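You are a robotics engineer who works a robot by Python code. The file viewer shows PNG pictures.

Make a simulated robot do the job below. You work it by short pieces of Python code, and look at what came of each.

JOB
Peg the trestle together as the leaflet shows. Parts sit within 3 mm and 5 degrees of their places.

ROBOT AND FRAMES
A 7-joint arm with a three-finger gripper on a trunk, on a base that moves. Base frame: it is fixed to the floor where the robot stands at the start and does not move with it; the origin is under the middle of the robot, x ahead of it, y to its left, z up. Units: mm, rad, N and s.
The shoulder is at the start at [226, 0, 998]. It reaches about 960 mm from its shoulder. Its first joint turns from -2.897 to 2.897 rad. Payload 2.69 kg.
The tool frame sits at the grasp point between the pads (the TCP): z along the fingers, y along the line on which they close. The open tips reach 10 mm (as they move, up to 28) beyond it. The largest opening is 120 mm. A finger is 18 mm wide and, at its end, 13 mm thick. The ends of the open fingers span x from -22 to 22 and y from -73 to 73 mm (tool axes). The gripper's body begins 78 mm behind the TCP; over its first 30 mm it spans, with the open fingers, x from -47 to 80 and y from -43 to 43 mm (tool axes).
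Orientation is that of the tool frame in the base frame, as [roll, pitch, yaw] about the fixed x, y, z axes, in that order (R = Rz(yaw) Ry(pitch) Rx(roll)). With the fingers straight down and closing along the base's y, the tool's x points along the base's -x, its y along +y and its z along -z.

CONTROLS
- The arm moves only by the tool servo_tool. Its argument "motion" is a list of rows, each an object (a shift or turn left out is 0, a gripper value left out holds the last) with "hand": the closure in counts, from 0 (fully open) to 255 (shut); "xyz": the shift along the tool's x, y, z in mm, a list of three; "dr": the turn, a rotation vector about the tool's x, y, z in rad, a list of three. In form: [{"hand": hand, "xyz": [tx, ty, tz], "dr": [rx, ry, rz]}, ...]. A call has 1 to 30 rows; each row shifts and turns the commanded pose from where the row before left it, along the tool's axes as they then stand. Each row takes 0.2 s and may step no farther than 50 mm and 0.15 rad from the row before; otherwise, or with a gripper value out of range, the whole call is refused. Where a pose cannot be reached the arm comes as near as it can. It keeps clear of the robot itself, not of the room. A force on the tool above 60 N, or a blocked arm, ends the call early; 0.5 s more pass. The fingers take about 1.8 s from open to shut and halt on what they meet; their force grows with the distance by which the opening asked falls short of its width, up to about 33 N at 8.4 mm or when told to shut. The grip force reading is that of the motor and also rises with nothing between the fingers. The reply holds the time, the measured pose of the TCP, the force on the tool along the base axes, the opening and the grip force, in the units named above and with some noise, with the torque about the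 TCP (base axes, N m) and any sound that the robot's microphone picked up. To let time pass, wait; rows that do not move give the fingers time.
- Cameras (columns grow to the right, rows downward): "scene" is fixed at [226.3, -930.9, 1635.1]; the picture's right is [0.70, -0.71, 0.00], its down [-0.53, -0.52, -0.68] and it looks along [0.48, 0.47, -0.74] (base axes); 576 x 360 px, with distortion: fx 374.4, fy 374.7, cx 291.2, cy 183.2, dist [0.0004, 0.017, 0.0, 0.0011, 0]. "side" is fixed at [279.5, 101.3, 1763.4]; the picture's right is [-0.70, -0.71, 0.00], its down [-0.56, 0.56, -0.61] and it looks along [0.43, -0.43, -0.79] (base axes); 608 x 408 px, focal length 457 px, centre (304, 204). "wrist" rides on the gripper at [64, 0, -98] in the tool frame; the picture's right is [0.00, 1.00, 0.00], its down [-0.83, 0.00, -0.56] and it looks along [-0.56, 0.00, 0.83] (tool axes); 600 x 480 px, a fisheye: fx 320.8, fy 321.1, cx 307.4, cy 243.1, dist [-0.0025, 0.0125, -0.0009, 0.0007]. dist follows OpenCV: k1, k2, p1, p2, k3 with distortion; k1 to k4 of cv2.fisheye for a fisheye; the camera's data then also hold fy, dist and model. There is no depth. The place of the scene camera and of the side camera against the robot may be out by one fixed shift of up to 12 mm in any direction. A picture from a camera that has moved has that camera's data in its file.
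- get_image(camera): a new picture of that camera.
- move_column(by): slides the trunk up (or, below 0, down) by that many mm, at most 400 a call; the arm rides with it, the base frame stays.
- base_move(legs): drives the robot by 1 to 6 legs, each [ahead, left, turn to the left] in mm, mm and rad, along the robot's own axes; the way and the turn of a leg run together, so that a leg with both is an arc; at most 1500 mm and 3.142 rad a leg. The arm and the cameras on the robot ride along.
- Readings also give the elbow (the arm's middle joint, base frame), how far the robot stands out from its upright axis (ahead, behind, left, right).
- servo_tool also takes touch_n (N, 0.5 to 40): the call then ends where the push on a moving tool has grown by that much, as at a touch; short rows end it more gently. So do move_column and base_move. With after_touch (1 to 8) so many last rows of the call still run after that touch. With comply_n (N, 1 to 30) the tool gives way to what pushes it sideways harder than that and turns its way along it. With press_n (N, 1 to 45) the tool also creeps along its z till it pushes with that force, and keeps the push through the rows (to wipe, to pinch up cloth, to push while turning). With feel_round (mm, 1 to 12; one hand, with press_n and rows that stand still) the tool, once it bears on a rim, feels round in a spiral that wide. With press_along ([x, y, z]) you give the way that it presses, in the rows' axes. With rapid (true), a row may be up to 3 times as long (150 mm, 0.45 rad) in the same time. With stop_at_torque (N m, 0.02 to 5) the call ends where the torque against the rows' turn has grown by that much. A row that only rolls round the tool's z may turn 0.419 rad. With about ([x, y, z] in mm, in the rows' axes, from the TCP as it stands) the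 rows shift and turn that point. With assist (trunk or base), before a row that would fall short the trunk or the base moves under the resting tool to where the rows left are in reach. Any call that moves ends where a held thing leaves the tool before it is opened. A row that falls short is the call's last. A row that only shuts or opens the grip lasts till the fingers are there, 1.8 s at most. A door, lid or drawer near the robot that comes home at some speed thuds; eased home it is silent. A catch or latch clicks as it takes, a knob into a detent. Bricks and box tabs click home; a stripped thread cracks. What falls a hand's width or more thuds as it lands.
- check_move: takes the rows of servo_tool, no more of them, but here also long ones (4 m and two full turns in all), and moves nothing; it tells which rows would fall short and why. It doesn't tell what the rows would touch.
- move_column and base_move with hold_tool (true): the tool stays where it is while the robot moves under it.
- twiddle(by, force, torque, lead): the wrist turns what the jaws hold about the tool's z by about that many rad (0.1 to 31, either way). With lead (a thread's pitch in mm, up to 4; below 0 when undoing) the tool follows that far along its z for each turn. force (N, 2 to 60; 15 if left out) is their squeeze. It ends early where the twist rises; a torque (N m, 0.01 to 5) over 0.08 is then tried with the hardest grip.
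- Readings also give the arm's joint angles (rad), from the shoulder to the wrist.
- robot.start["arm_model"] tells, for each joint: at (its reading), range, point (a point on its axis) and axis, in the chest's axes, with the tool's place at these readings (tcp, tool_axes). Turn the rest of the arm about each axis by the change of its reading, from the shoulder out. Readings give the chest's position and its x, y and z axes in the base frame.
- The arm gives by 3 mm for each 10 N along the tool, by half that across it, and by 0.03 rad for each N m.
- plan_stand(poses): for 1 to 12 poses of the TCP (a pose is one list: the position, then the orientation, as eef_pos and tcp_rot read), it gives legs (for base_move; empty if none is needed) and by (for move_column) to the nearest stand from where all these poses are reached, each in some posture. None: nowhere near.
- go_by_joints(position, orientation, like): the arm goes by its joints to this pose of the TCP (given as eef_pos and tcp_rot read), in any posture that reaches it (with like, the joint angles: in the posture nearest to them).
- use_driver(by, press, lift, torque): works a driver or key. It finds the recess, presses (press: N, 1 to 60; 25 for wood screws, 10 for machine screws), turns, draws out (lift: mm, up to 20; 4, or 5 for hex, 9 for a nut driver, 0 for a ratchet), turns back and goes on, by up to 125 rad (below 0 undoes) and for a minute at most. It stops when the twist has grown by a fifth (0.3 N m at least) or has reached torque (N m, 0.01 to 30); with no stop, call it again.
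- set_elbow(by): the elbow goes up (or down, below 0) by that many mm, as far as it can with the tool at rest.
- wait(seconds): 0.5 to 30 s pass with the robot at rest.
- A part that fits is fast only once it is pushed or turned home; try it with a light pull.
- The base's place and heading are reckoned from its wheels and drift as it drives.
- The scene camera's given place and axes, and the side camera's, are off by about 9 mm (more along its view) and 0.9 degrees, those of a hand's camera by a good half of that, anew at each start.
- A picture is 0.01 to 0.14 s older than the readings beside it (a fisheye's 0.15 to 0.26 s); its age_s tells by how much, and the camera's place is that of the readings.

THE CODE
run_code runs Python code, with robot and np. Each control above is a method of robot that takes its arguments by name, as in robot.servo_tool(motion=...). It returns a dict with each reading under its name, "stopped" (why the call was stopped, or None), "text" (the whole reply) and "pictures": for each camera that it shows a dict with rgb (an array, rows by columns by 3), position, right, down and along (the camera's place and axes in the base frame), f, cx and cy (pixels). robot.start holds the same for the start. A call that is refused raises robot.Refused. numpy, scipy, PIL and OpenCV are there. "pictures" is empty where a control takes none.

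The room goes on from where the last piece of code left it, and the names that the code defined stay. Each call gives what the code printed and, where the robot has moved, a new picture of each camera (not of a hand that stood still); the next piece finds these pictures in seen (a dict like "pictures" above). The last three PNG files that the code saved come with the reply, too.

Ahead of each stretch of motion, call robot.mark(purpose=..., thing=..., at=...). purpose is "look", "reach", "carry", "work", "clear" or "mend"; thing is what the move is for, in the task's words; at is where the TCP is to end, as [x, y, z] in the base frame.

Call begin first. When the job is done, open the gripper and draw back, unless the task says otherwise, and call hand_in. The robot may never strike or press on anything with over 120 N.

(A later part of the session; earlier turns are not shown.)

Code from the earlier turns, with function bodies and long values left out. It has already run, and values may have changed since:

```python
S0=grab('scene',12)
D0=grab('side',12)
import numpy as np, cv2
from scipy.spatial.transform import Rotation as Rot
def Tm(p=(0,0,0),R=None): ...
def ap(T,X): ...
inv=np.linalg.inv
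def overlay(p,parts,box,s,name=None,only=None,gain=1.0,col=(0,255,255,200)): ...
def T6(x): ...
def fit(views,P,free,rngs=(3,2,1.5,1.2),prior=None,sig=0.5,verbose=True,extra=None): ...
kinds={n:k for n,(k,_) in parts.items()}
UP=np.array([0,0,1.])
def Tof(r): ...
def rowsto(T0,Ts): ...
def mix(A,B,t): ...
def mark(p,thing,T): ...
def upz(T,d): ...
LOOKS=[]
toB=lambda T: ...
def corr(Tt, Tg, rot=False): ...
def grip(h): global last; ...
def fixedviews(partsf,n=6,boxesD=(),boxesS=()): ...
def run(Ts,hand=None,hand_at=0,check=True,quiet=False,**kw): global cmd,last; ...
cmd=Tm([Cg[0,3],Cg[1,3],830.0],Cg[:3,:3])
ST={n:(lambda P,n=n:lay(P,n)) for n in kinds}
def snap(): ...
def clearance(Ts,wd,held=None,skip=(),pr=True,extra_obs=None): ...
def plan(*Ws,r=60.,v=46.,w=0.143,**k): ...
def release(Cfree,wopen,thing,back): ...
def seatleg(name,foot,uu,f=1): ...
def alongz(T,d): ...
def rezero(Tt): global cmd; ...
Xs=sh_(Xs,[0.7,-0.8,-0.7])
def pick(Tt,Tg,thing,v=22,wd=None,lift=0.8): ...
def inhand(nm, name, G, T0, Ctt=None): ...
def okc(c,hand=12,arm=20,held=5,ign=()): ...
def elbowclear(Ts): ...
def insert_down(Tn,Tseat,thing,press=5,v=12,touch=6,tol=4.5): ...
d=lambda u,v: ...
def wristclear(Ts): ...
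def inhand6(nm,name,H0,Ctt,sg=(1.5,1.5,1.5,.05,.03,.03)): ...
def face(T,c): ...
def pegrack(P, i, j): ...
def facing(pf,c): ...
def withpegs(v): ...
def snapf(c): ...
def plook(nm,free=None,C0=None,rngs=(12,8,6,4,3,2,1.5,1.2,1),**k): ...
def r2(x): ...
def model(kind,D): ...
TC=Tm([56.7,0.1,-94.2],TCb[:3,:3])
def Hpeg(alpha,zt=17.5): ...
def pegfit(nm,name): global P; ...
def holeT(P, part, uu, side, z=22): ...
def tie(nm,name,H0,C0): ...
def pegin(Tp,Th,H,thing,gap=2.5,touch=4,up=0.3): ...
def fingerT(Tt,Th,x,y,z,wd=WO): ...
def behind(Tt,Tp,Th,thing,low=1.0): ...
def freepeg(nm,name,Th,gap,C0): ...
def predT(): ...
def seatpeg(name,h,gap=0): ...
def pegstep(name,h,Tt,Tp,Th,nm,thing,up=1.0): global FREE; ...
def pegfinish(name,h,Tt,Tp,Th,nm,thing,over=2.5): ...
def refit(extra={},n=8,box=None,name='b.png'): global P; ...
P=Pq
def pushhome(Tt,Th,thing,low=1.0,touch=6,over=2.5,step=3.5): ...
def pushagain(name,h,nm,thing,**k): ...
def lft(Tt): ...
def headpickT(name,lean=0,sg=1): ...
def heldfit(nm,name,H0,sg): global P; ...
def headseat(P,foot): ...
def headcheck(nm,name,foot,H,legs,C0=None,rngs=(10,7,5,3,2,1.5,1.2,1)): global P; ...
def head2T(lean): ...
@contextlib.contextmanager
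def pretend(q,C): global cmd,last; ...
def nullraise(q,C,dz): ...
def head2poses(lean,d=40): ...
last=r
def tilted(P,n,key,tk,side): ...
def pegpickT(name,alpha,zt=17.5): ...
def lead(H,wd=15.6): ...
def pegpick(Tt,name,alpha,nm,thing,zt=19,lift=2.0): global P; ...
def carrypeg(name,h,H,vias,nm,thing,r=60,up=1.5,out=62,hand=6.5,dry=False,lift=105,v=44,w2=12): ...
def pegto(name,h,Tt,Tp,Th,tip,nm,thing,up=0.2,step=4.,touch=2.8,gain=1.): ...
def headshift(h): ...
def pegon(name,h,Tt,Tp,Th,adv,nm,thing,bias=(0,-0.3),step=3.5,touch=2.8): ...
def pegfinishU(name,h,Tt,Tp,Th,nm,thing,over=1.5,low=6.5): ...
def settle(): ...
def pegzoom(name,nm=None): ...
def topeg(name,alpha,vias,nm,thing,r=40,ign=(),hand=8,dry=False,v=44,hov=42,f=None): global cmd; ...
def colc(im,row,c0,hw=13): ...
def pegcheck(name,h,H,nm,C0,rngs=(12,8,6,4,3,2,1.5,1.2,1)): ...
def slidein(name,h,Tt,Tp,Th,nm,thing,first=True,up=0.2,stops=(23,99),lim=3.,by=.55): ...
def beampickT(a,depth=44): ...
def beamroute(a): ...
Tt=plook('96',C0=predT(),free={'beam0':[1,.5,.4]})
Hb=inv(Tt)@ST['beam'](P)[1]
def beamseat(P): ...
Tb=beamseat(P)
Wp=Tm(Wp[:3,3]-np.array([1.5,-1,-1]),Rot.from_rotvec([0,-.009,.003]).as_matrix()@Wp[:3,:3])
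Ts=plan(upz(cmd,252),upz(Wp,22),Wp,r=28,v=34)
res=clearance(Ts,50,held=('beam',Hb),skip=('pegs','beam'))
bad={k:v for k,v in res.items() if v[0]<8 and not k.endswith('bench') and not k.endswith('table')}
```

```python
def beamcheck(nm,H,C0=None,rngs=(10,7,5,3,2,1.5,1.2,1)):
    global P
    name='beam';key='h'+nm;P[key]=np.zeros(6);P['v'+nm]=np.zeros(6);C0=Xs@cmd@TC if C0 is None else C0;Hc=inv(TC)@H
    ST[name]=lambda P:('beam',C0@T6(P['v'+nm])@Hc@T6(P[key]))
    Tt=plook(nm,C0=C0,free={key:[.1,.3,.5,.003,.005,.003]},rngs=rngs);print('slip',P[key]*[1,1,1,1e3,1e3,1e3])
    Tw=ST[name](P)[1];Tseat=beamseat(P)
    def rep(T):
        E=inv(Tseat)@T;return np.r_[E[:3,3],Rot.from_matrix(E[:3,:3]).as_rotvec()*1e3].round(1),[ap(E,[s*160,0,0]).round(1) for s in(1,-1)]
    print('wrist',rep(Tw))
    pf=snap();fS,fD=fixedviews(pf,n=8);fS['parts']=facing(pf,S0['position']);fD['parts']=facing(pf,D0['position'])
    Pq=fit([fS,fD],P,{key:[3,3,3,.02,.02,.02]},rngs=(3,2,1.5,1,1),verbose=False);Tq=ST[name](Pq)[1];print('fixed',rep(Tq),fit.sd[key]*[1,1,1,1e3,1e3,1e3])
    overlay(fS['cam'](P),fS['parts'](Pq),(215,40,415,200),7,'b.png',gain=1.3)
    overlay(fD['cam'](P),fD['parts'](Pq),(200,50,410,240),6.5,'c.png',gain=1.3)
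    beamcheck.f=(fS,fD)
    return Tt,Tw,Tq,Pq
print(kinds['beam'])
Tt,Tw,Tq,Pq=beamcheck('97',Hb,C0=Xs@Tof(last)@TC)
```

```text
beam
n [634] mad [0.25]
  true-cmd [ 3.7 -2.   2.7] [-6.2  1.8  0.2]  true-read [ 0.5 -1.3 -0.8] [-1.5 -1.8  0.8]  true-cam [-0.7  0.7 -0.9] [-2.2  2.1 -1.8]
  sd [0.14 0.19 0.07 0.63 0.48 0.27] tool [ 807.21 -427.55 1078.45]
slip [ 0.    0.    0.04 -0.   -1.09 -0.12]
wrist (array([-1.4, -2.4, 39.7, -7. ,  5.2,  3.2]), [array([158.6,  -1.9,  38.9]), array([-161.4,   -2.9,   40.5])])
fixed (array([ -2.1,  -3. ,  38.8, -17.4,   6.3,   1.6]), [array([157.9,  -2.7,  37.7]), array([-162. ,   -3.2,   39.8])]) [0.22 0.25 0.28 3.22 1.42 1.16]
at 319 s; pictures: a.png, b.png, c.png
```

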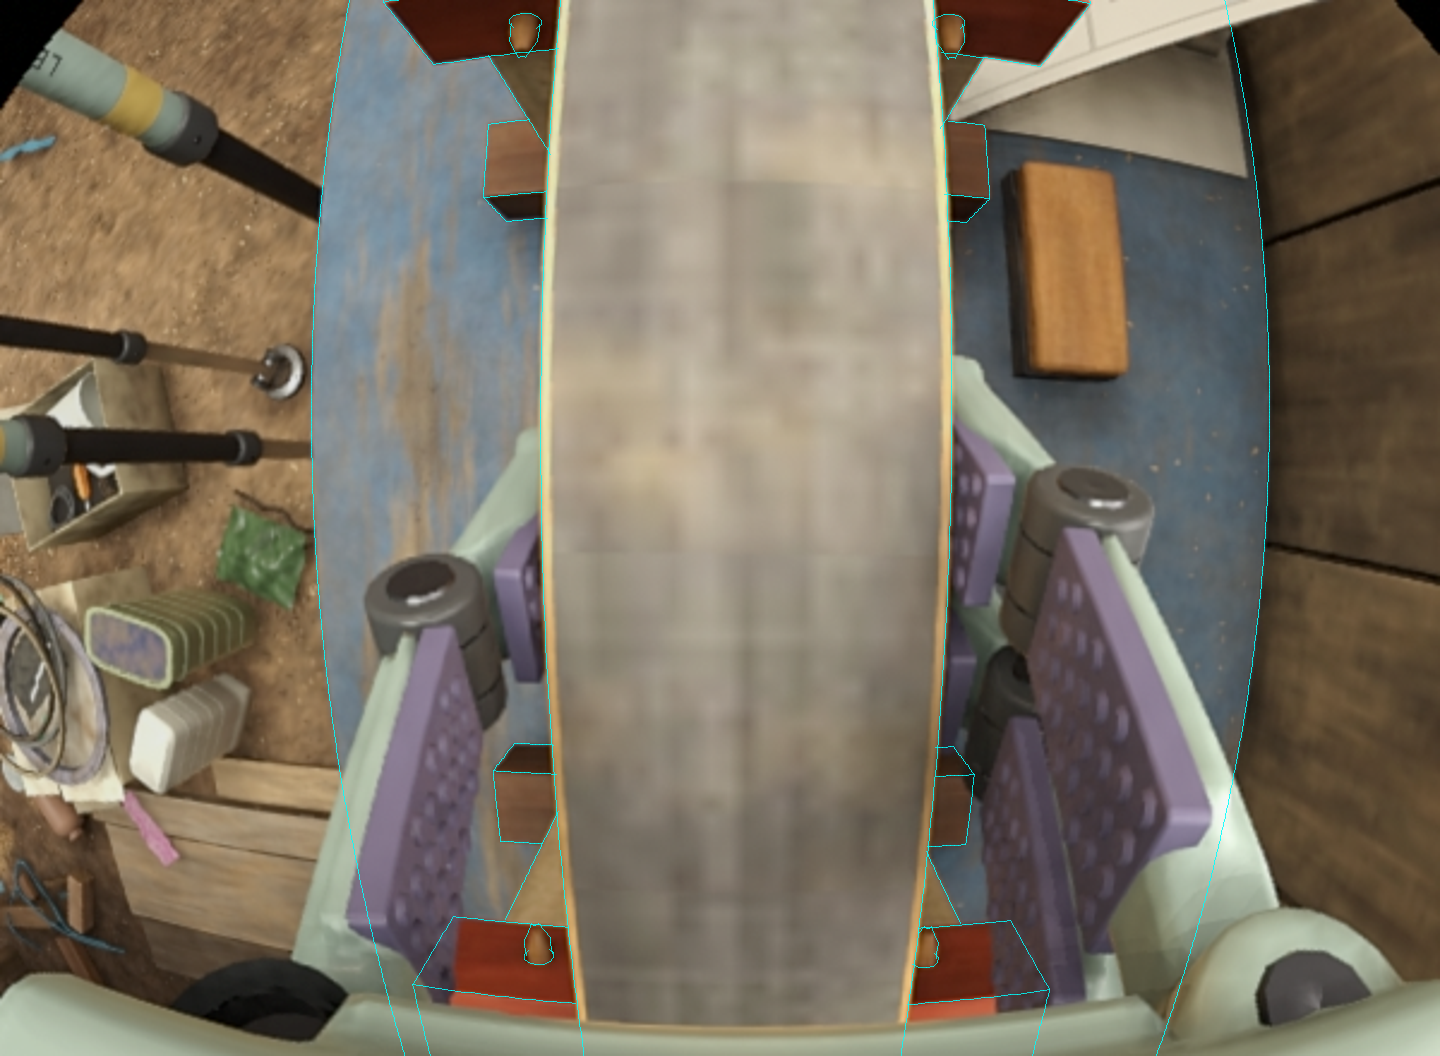

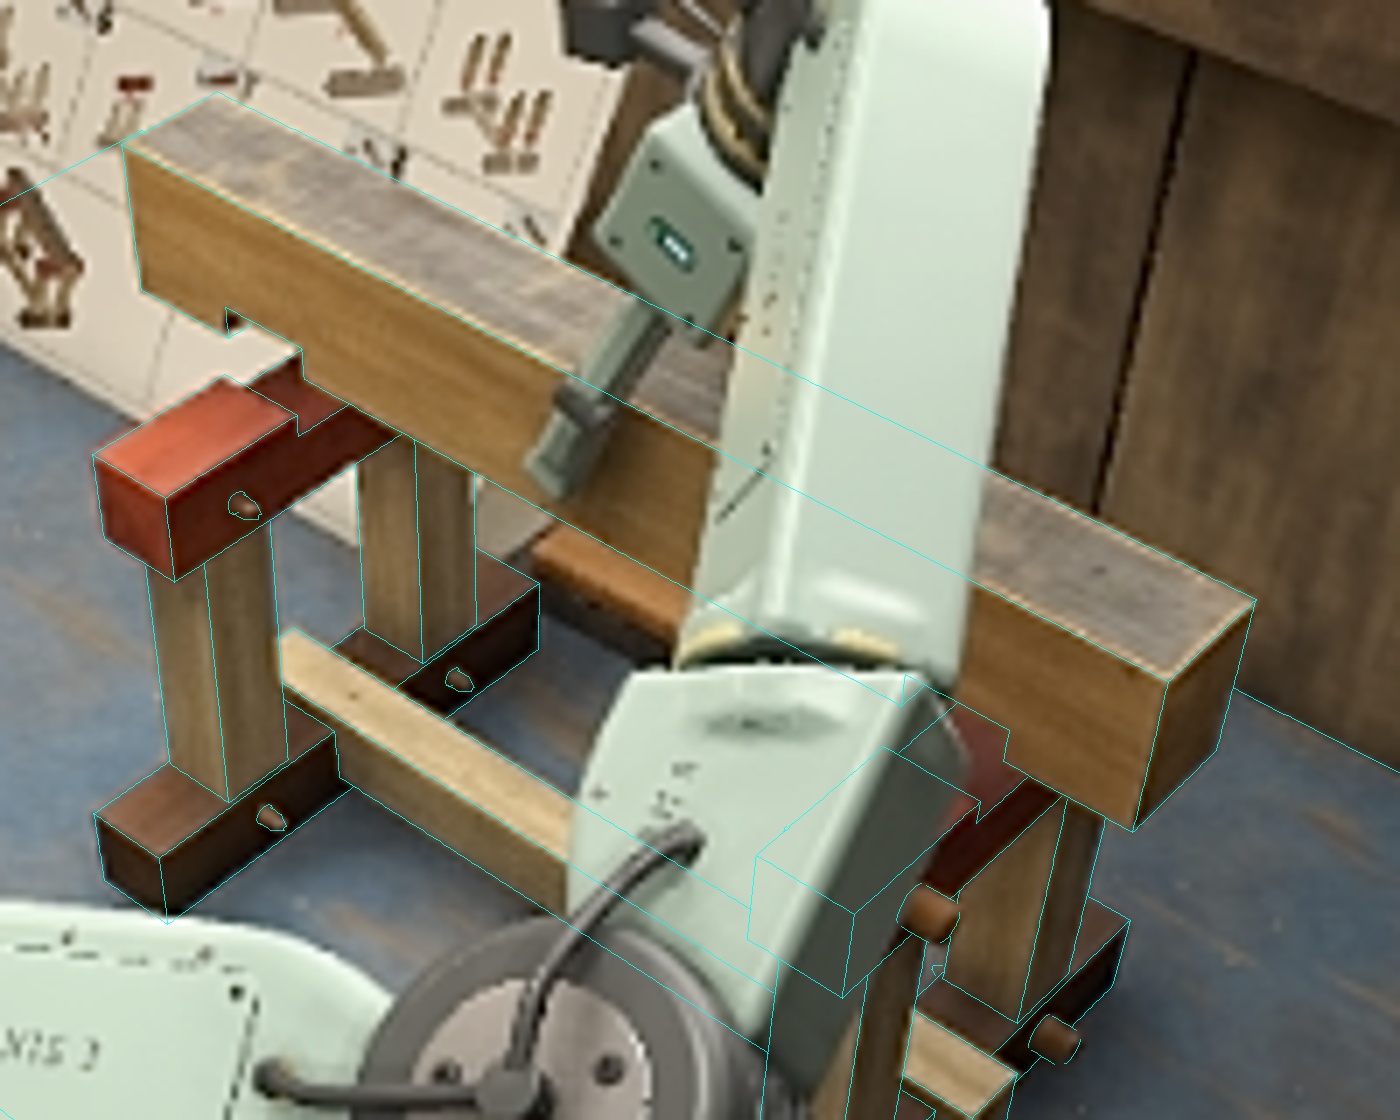

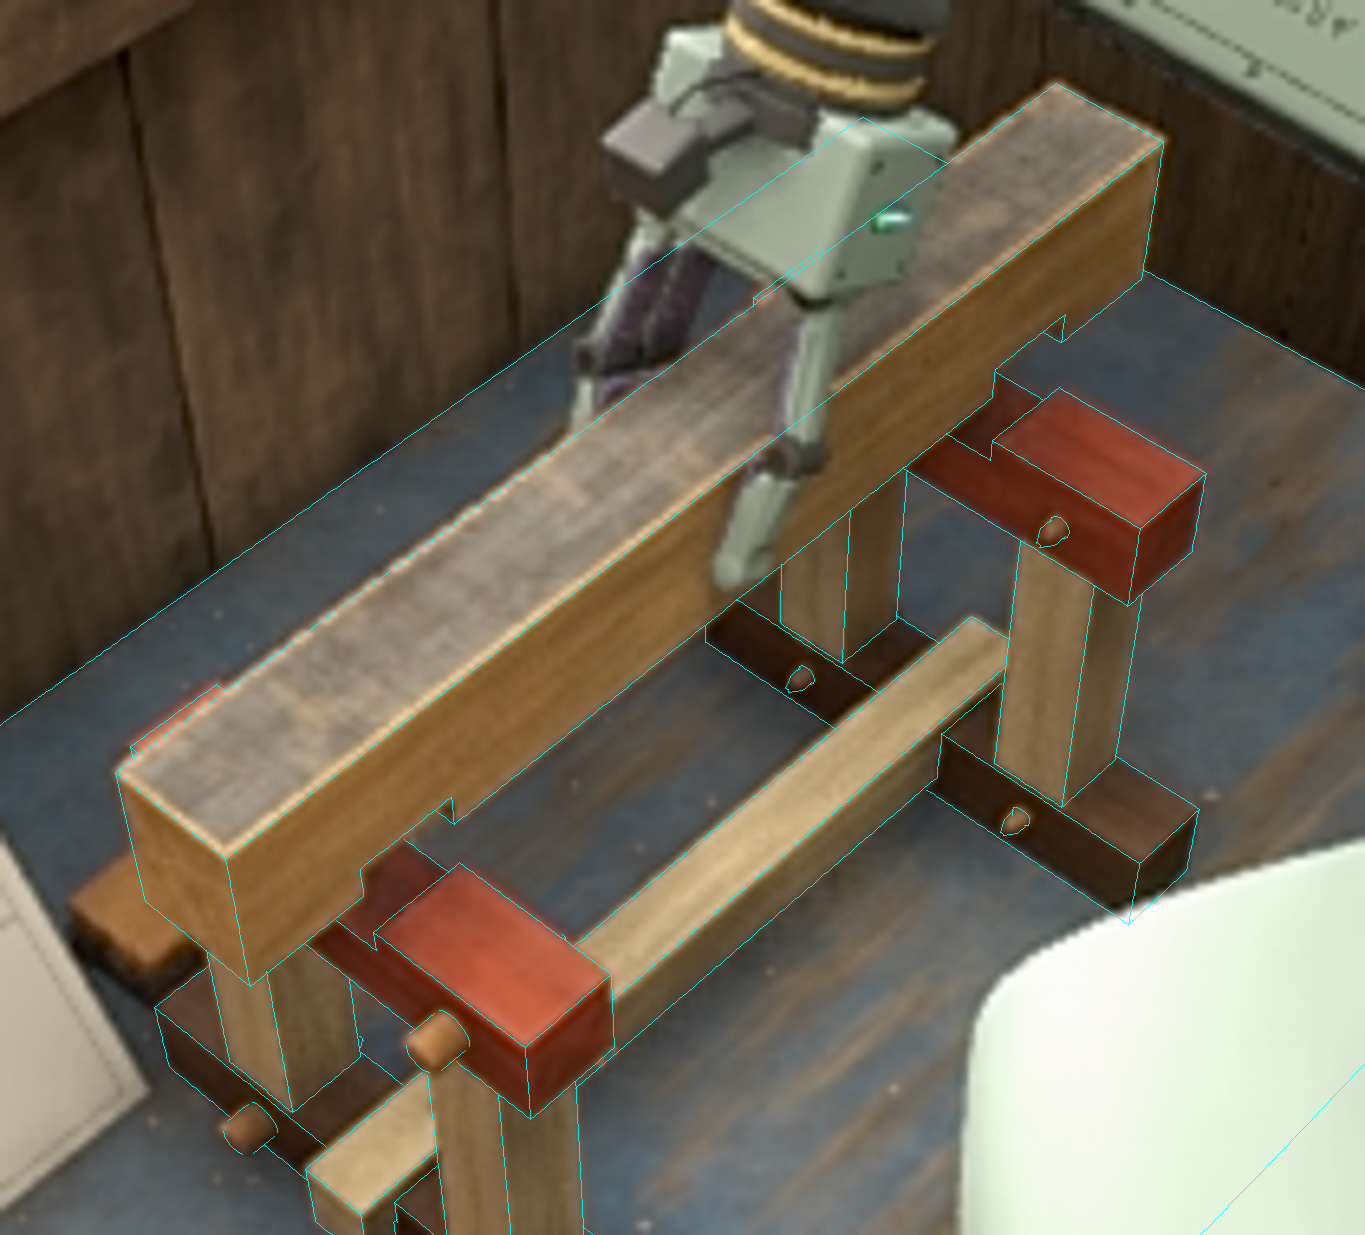

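```python
Tb=beamseat(P)
Tm_=Tb@T6(np.array([-1.8,-2.6,39.3,-.009,.0057,.0026]))
Hn=inv(Tt)@Tm_
C26=corr(Tt,upz(Tb,28)@inv(Hn),rot=True);C17=upz(C26,-11)
print(cmd[:3,3].round(1),C26[:3,3].round(1),C17[:3,3].round(1))
mark('carry','top beam',upz(C17,-17))
r=run([mix(cmd,C26,.6),C26,upz(C26,-4),upz(C26,-8),C17],touch_n=4)
Hb2=inv(Tt)@Tw
Tt,Tw,Tq,Pq=beamcheck('98',Hb2,C0=predT())
```

```text
[ 810.4 -434.3 1068.4] [ 808.2 -432.8 1057.1] [ 808.2 -432.8 1046.1]
t320.3 rows5 pos[811.0, -434.2, 1048.2] err[ 2.8 -1.4  2.1] rerr[-3.  7. -7.] F[0.4, -0.2, -10.1] M[-0.05, -0.03, -0.06] w50.1 gf33.0 q[ 0.78  1.73 -1.1   1.81 -0.9   1.72 -0.92] el[517.4, -678.9, 1110.9] stop= []
n [562] mad [0.2]
  true-cmd [ 3.3 -1.2  0.6] [-2.   2.1 -3.9]  true-read [ 0.5  0.2 -1.6] [ 1.4 -4.5  3.4]  true-cam [ 0.6  0.2 -3.1] [-1.  -0.7 -1.1]
  sd [0.13 0.19 0.07 0.6  0.49 0.24] tool [ 804.58 -425.31 1054.02]
slip [ 0.   -0.01  0.01  0.03 -0.59  0.06]
wrist (array([ 1.4,  0.5, 15.3,  2.1, -5.2, -3.6]), [array([161.4,  -0. ,  16.1]), array([-158.6,    1.1,   14.5])])
fixed (array([ 0.8,  0.2, 15.8, -7.8, -4. , -5.2]), [array([160.8,  -0.6,  16.4]), array([-159.2,    1.1,   15.1])]) [0.22 0.26 0.3  3.26 1.56 1.23]
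at 320 s; pictures: scene, wrist, side, a.png, b.png, c.png
```

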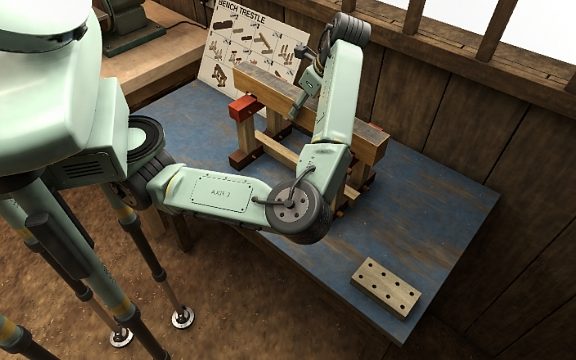

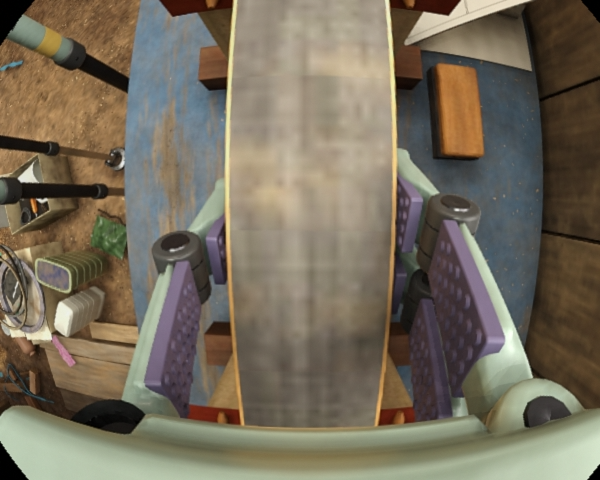

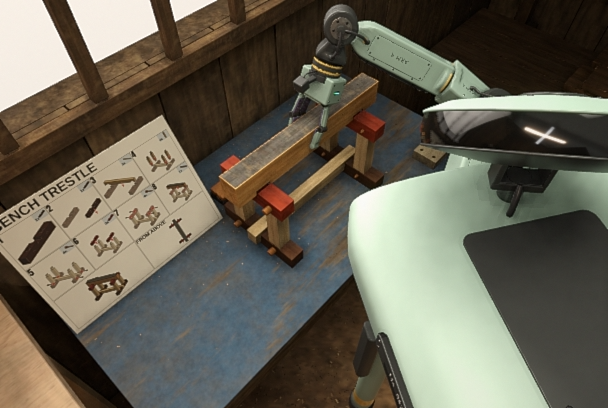

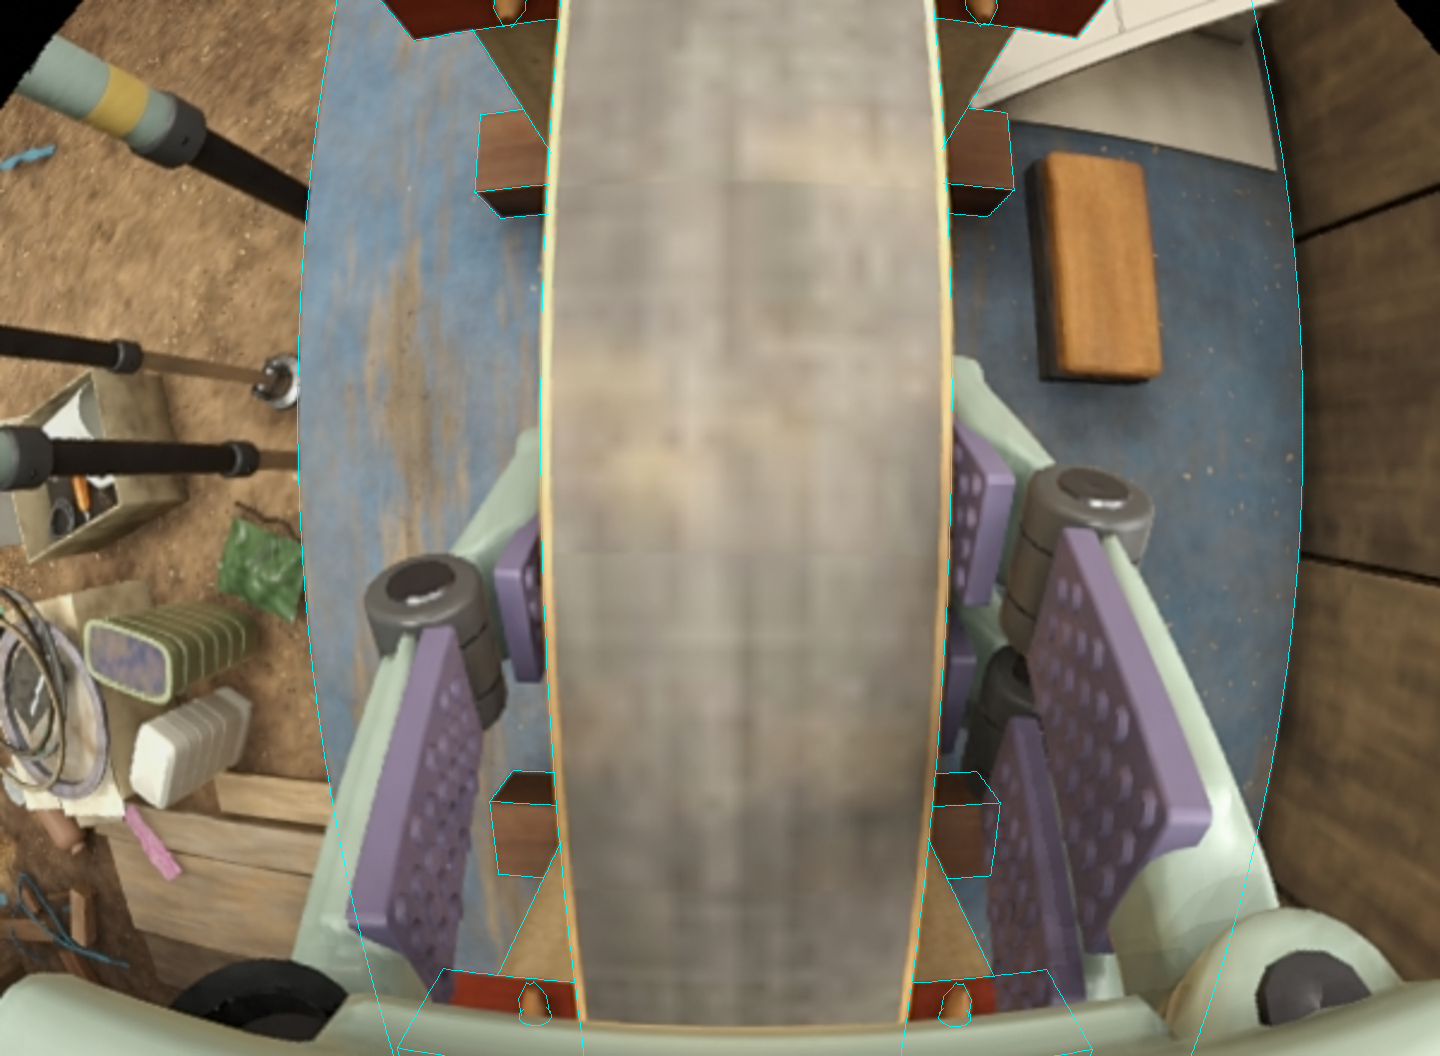

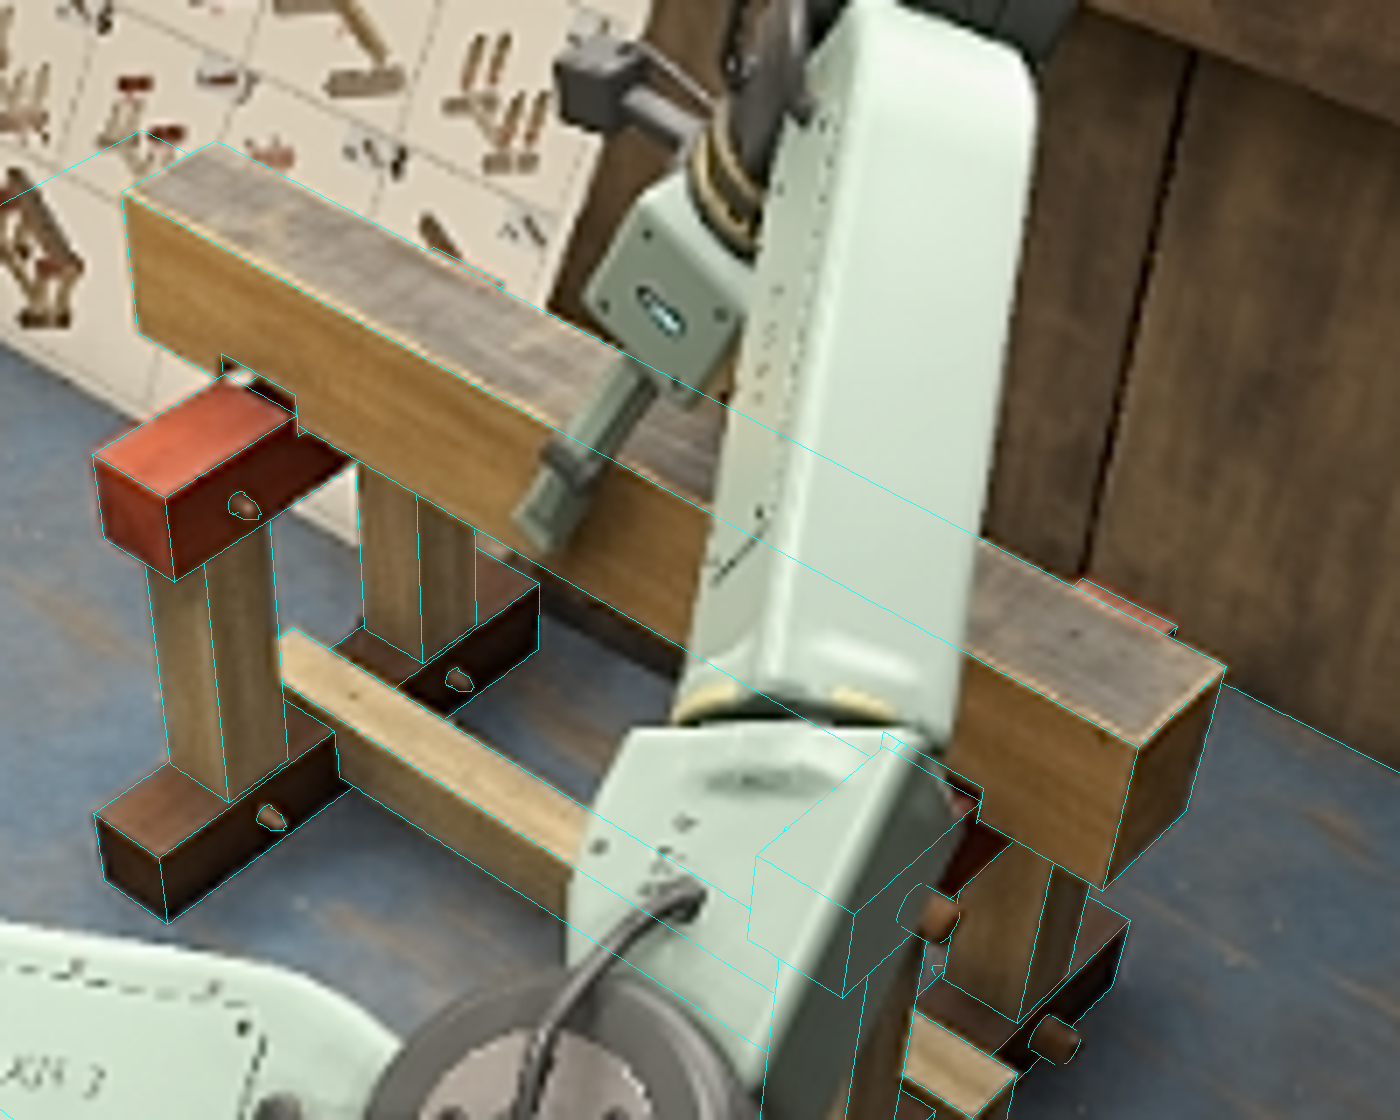

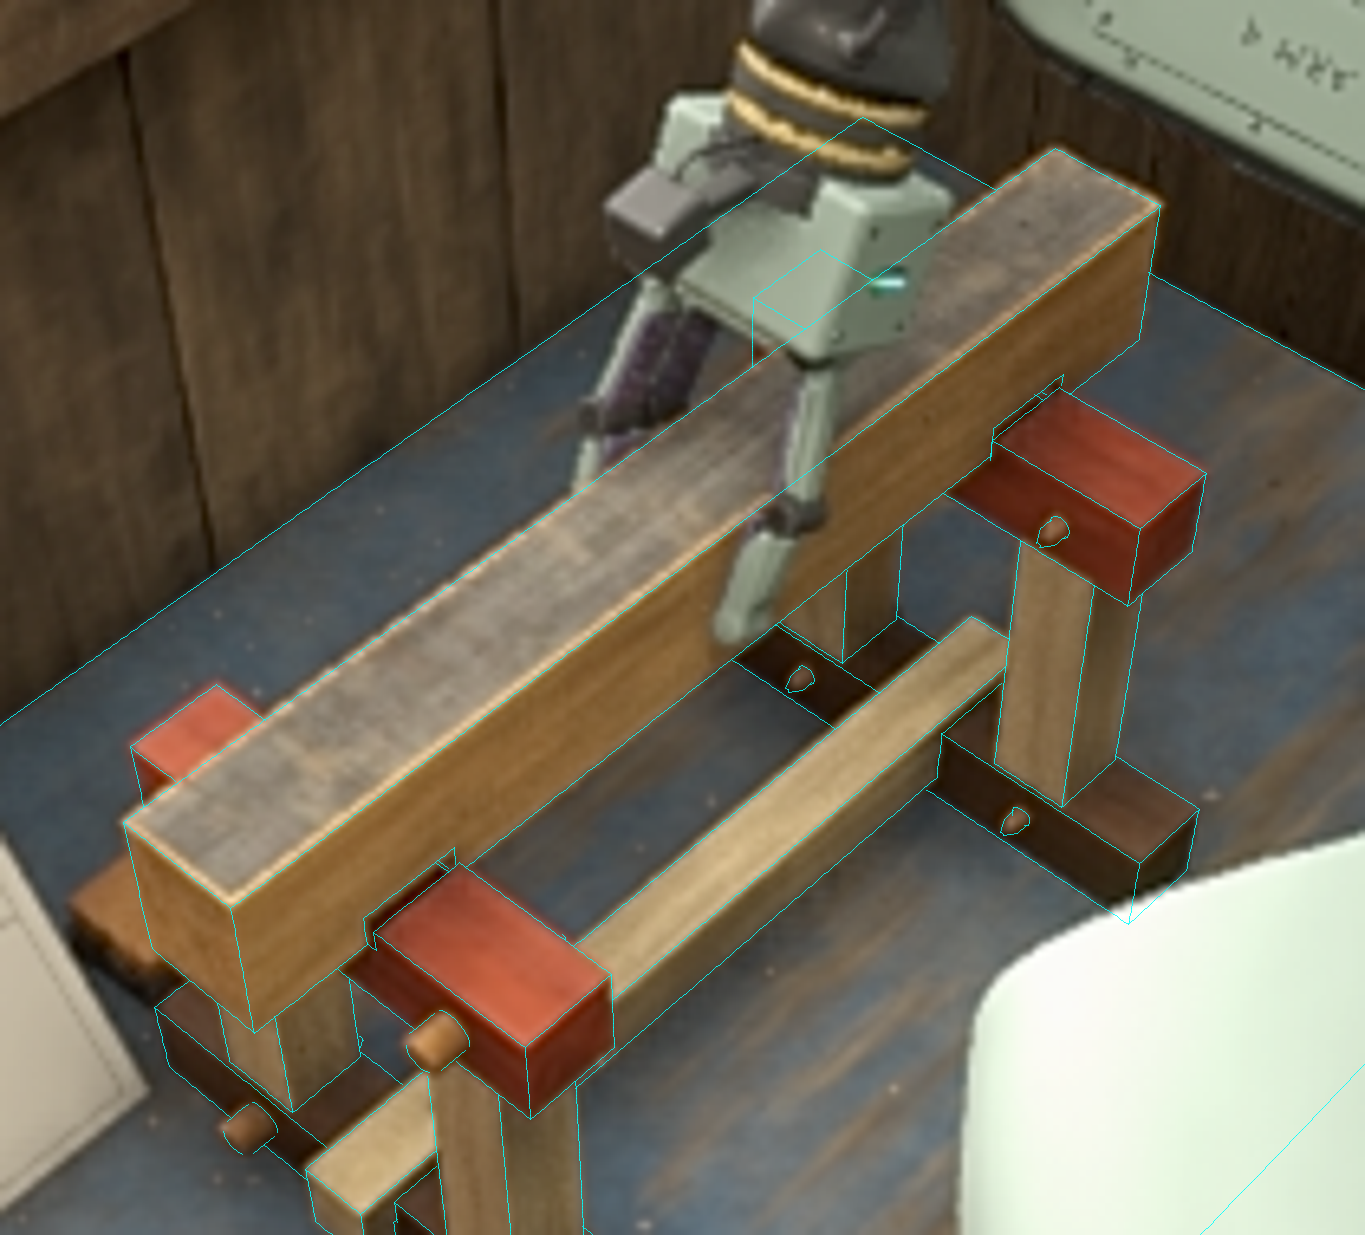

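```python
Tm_=Tb@T6(np.array([1.0,.35,15.5,-.001,-.0035,-.0036]))
Hn=inv(Tt)@Tm_
Cs=corr(Tt,Tb@inv(Hn),rot=True);print(Cs[:3,3].round(1))
mark('carry','top beam',Cs)
r=run([upz(Cs,z) for z in(14.5,12.5,10.5,8.5,6,3.5,1,-1.5,-4,-6,-8)],touch_n=15)
print(r['text'][:600])
Hb2=inv(Tt)@Tw
Tt,Tw,Tq,Pq=beamcheck('99',Hb2,C0=predT())
```

```text
[ 808.6 -433.6 1030.6]
t323.2 rows11 pos[811.0, -436.4, 1032.2] err[ 2.4 -2.8  0. ] rerr[-2. -2. -4.] F[0.3, 1.9, -8.2] M[-0.05, -0.09, -0.02] w50.1 gf32.9 q[ 0.79  1.7  -1.12  1.84 -0.93  1.71 -0.93] el[514.4, -681.6, 1100.8] stop=stopped in row 11: the force on the tool changed by as much as was asked; the commanded pose now lies on the r []
time_s: 323.2
eef_pos: [811.0, -436.4, 1032.2]
tcp_rot: [3.139, -0.439, 1.593]
contact_force: [0.3, 1.9, -8.2]
ft_torque: [-0.05, -0.09, -0.02]
grip_width: 50.1
grip_force: 32.9
joint angles: [0.791, 1.705, -1.121, 1.838, -0.93, 1.709, -0.929]
elbow: [514.4, -681.6, 1100.8]
joints allow a turn about the tool's z of: [4.189, -2.269]
trunk travel left (down, up): [-615.0, -1.0]
robot x, y, heading: [217.6, -222.7, -0.572]
stands out: [724.0, 306.0, 306.0, 306.0]
chest position: [325.0, -290.7, 1037.6]
chest axes: [[0.8446, -0.5355, -0.0006], [0.5355, 0.8446, -0.0002], [0.0006, -0.0001, 1.0]]
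sto
n [493] mad [0.25]
  true-cmd [ 2.8 -1.4 -2.5] [-4.7 -7.9 -2.2]  true-read [ 0.4  1.3 -2.5] [-3.  -6.1  2.2]  true-cam [ 0.5  0.3 -4. ] [-4.3 -2.3 -1.3]
  sd [0.17 0.24 0.11 0.72 0.63 0.27] tool [ 804.54 -426.34 1037.12]
slip [ 0.   -0.   -0.02  0.02  0.31 -0.08]
wrist (array([ 0.1,  0.2, -1.6, -6.7,  1.7,  1.6]), [array([160.1,   0.5,  -1.9]), array([-159.9,   -0.1,   -1.4])])
fixed (array([ -1.2,  -0.1,   0.5, -16.3,   2.9,  -0.2]), [array([158.8,  -0.1,   0.1]), array([-161.2,   -0. ,    1. ])]) [0.23 0.27 0.31 3.42 1.63 1.28]
at 323 s; pictures: scene, wrist, side, a.png, b.png, c.png
```

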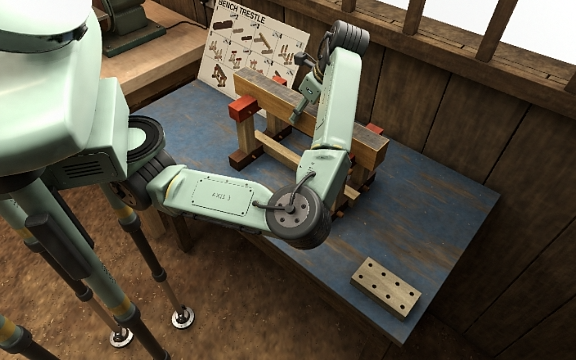

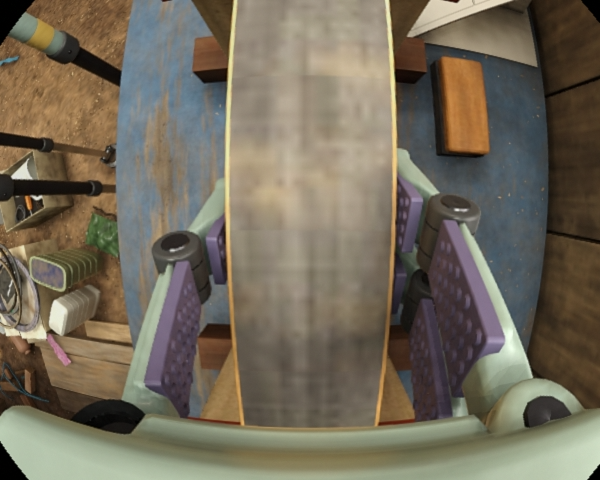

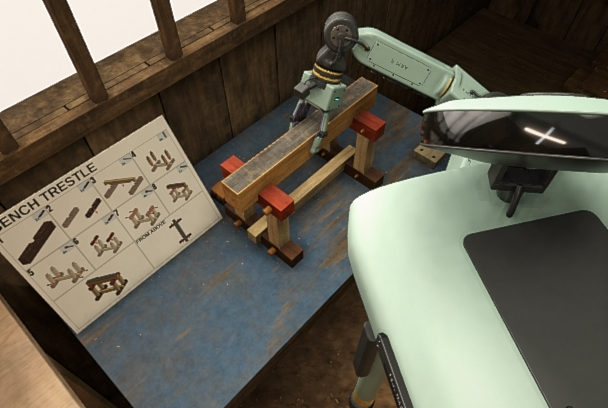

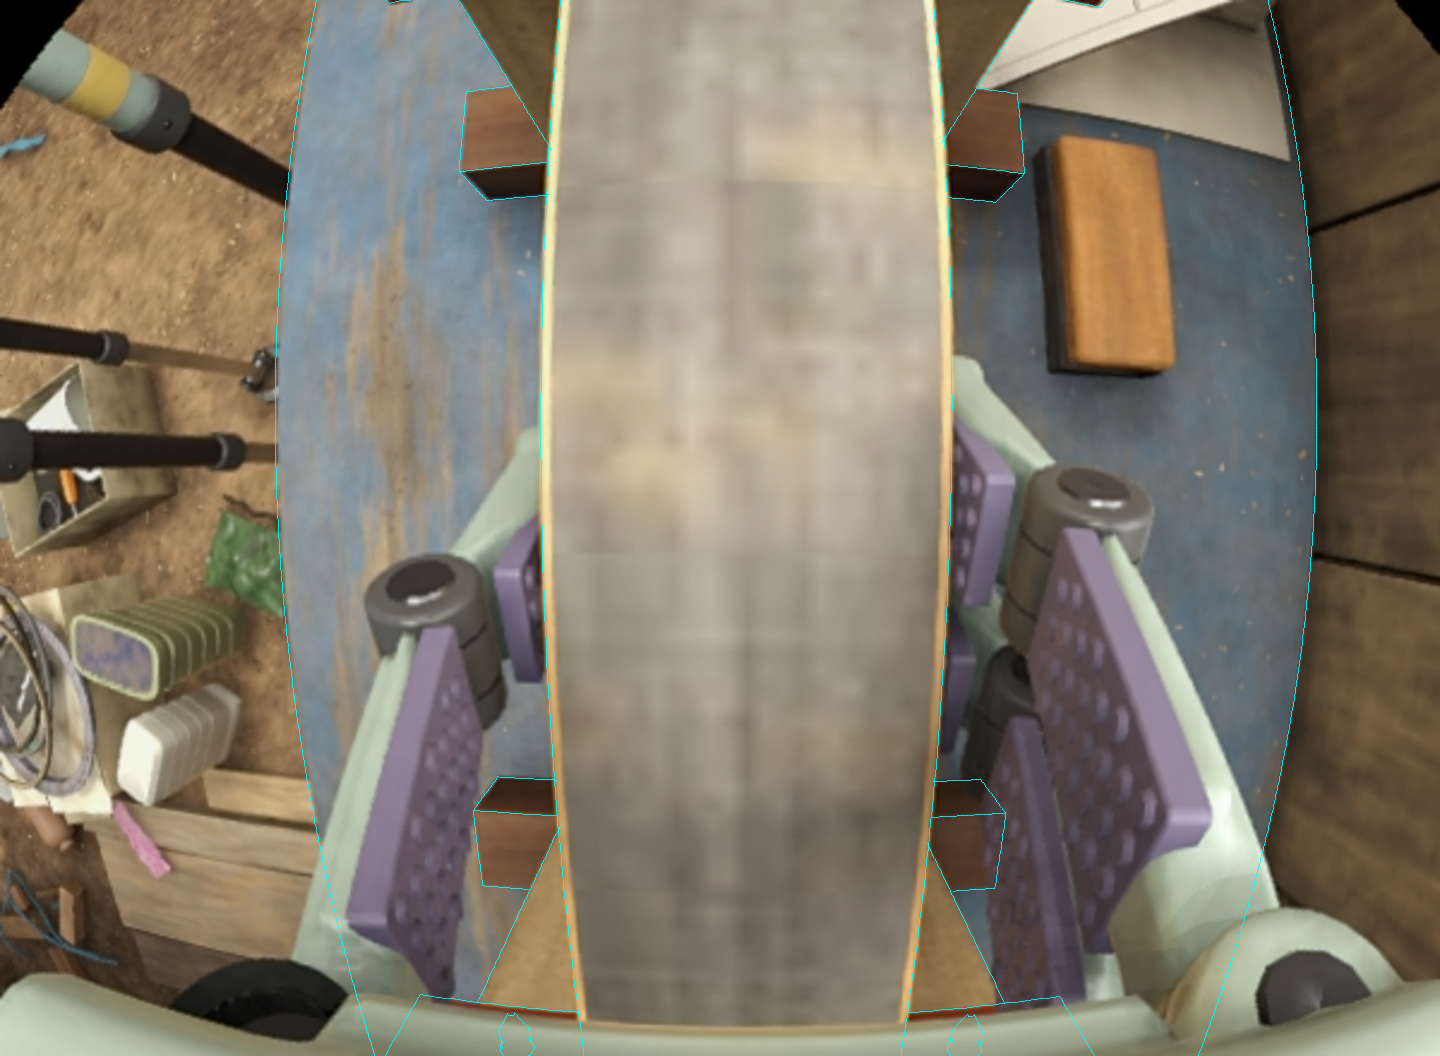

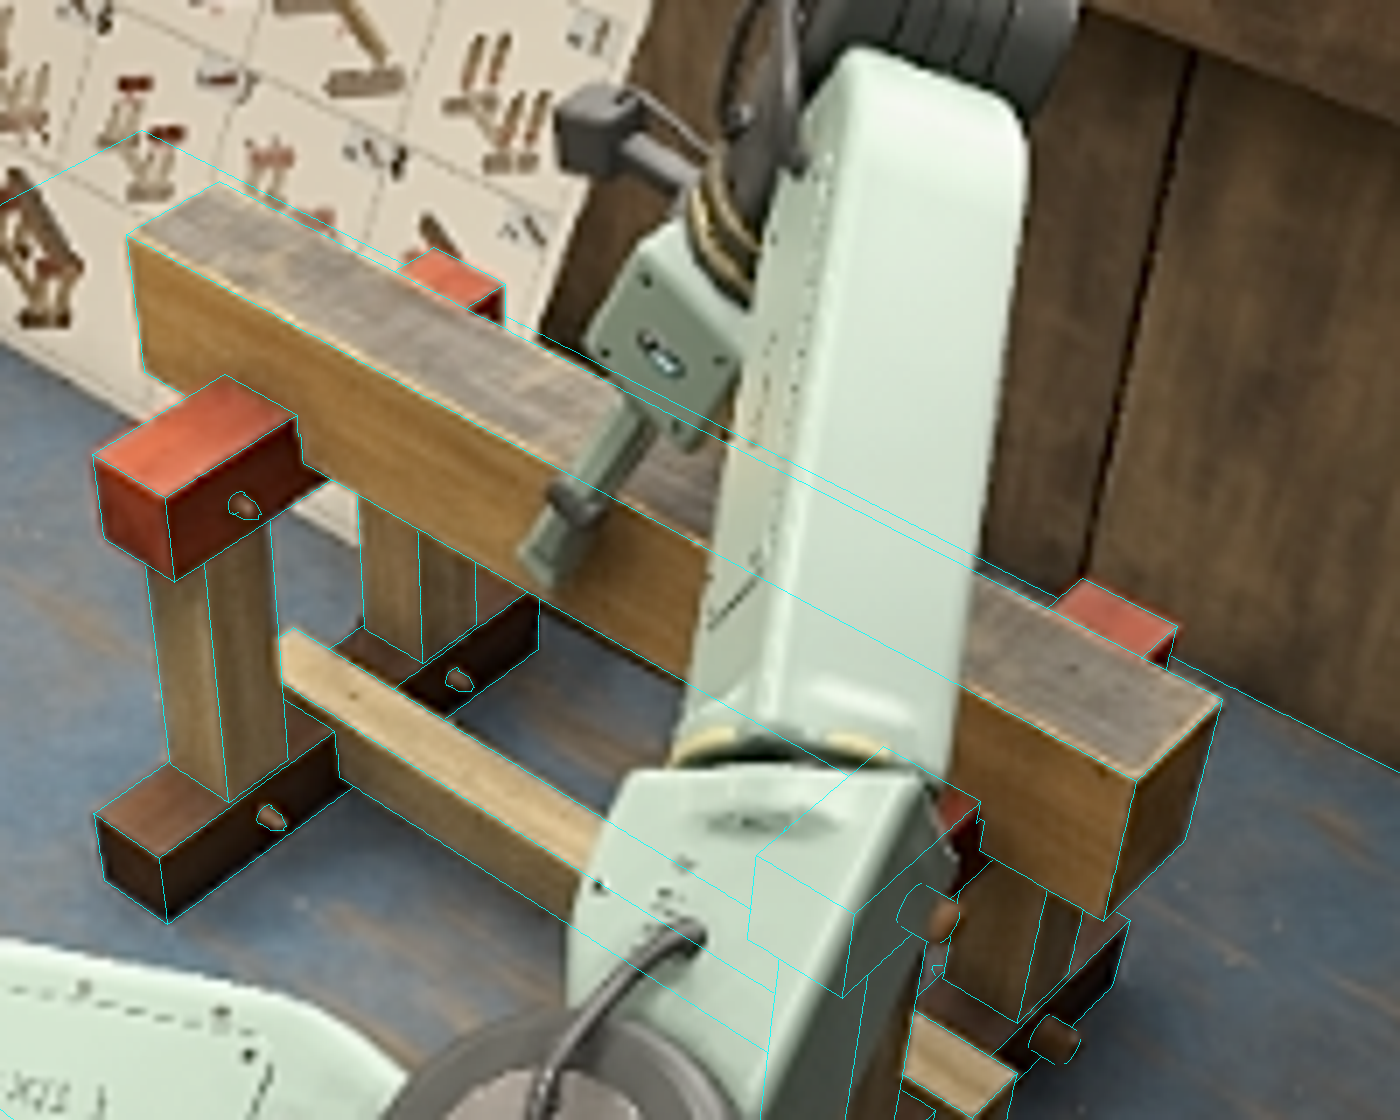

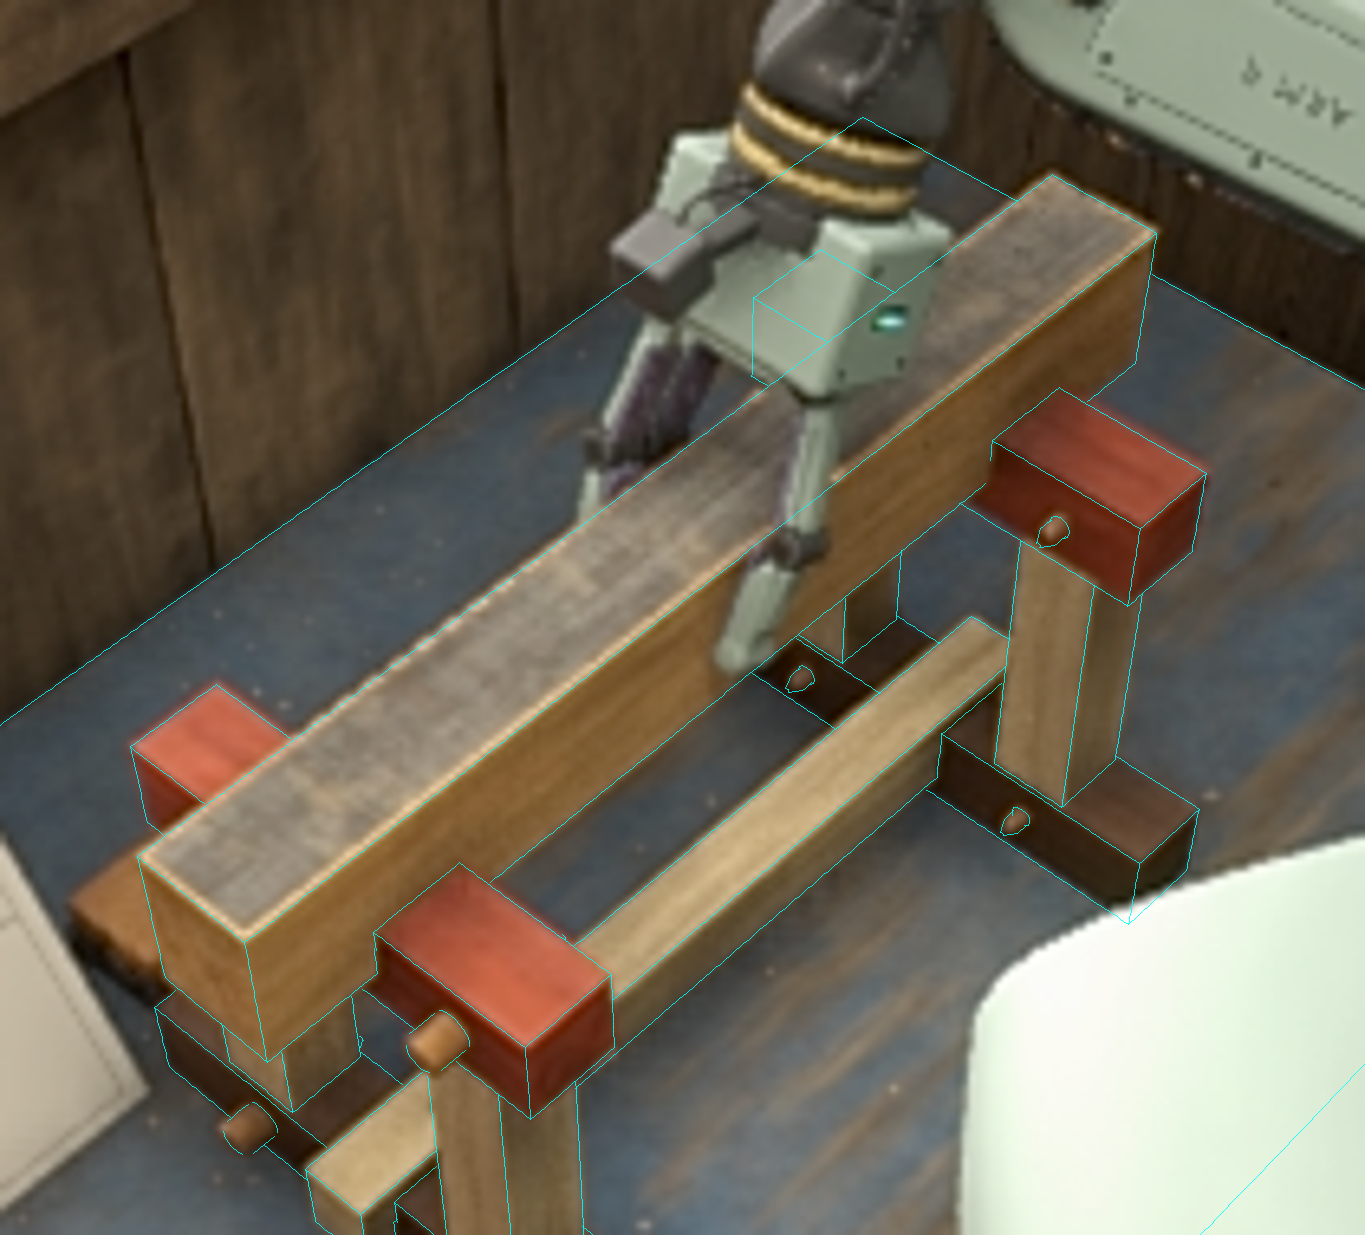

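```python
mark('work','top beam',upz(cmd,-3))
C1=cmd.copy();C1[:3,3]+=[0,.6,0]
r=run([upz(C1,-2.5),upz(C1,-5),upz(C1,-7),upz(C1,-7),upz(C1,-7)],check=False)
Hb2=inv(Tt)@Tw
Tt,Tw,Tq,Pq=beamcheck('100',Hb2,C0=LOOKS[-1]['C'])
```

```text
t324.2 rows5 pos[811.0, -436.0, 1032.1] err[ 2.4 -3.   6.9] rerr[-2. -2. -4.] F[2.2, 1.0, 6.4] M[-0.03, -0.28, 0.03] w50.1 gf32.7 q[ 0.79  1.7  -1.12  1.84 -0.93  1.71 -0.93] el[514.1, -683.4, 1103.1] stop= ['mean force: [2.43, 1.05, 6.61]']
n [480] mad [0.22]
  true-cmd [ 2.7 -1.9  4.5] [-3.9 -8.  -2.9]  true-read [ 0.2  1.  -2.4] [-2.2 -6.2  1.6]  true-cam [ 0.3 -0.1 -3.9] [-4.  -2.8 -1.8]
  sd [0.16 0.23 0.1  0.7  0.58 0.28] tool [ 804.4  -426.23 1037.08]
slip [ 0.   -0.   -0.    0.    0.29 -0.03]
wrist (array([ 0.2,  0.3, -1.7, -6.8,  1.1,  1. ]), [array([160.2,   0.5,  -1.9]), array([-159.8,    0.2,   -1.5])])
fixed (array([ -0.7,  -0.2,   0.3, -16.4,   2.6,  -0.4]), [array([159.3,  -0.3,  -0.1]), array([-160.8,   -0.2,    0.7])]) [0.23 0.28 0.32 3.45 1.67 1.3 ]
at 324 s; pictures: scene, wrist, side, a.png, b.png, c.png
```

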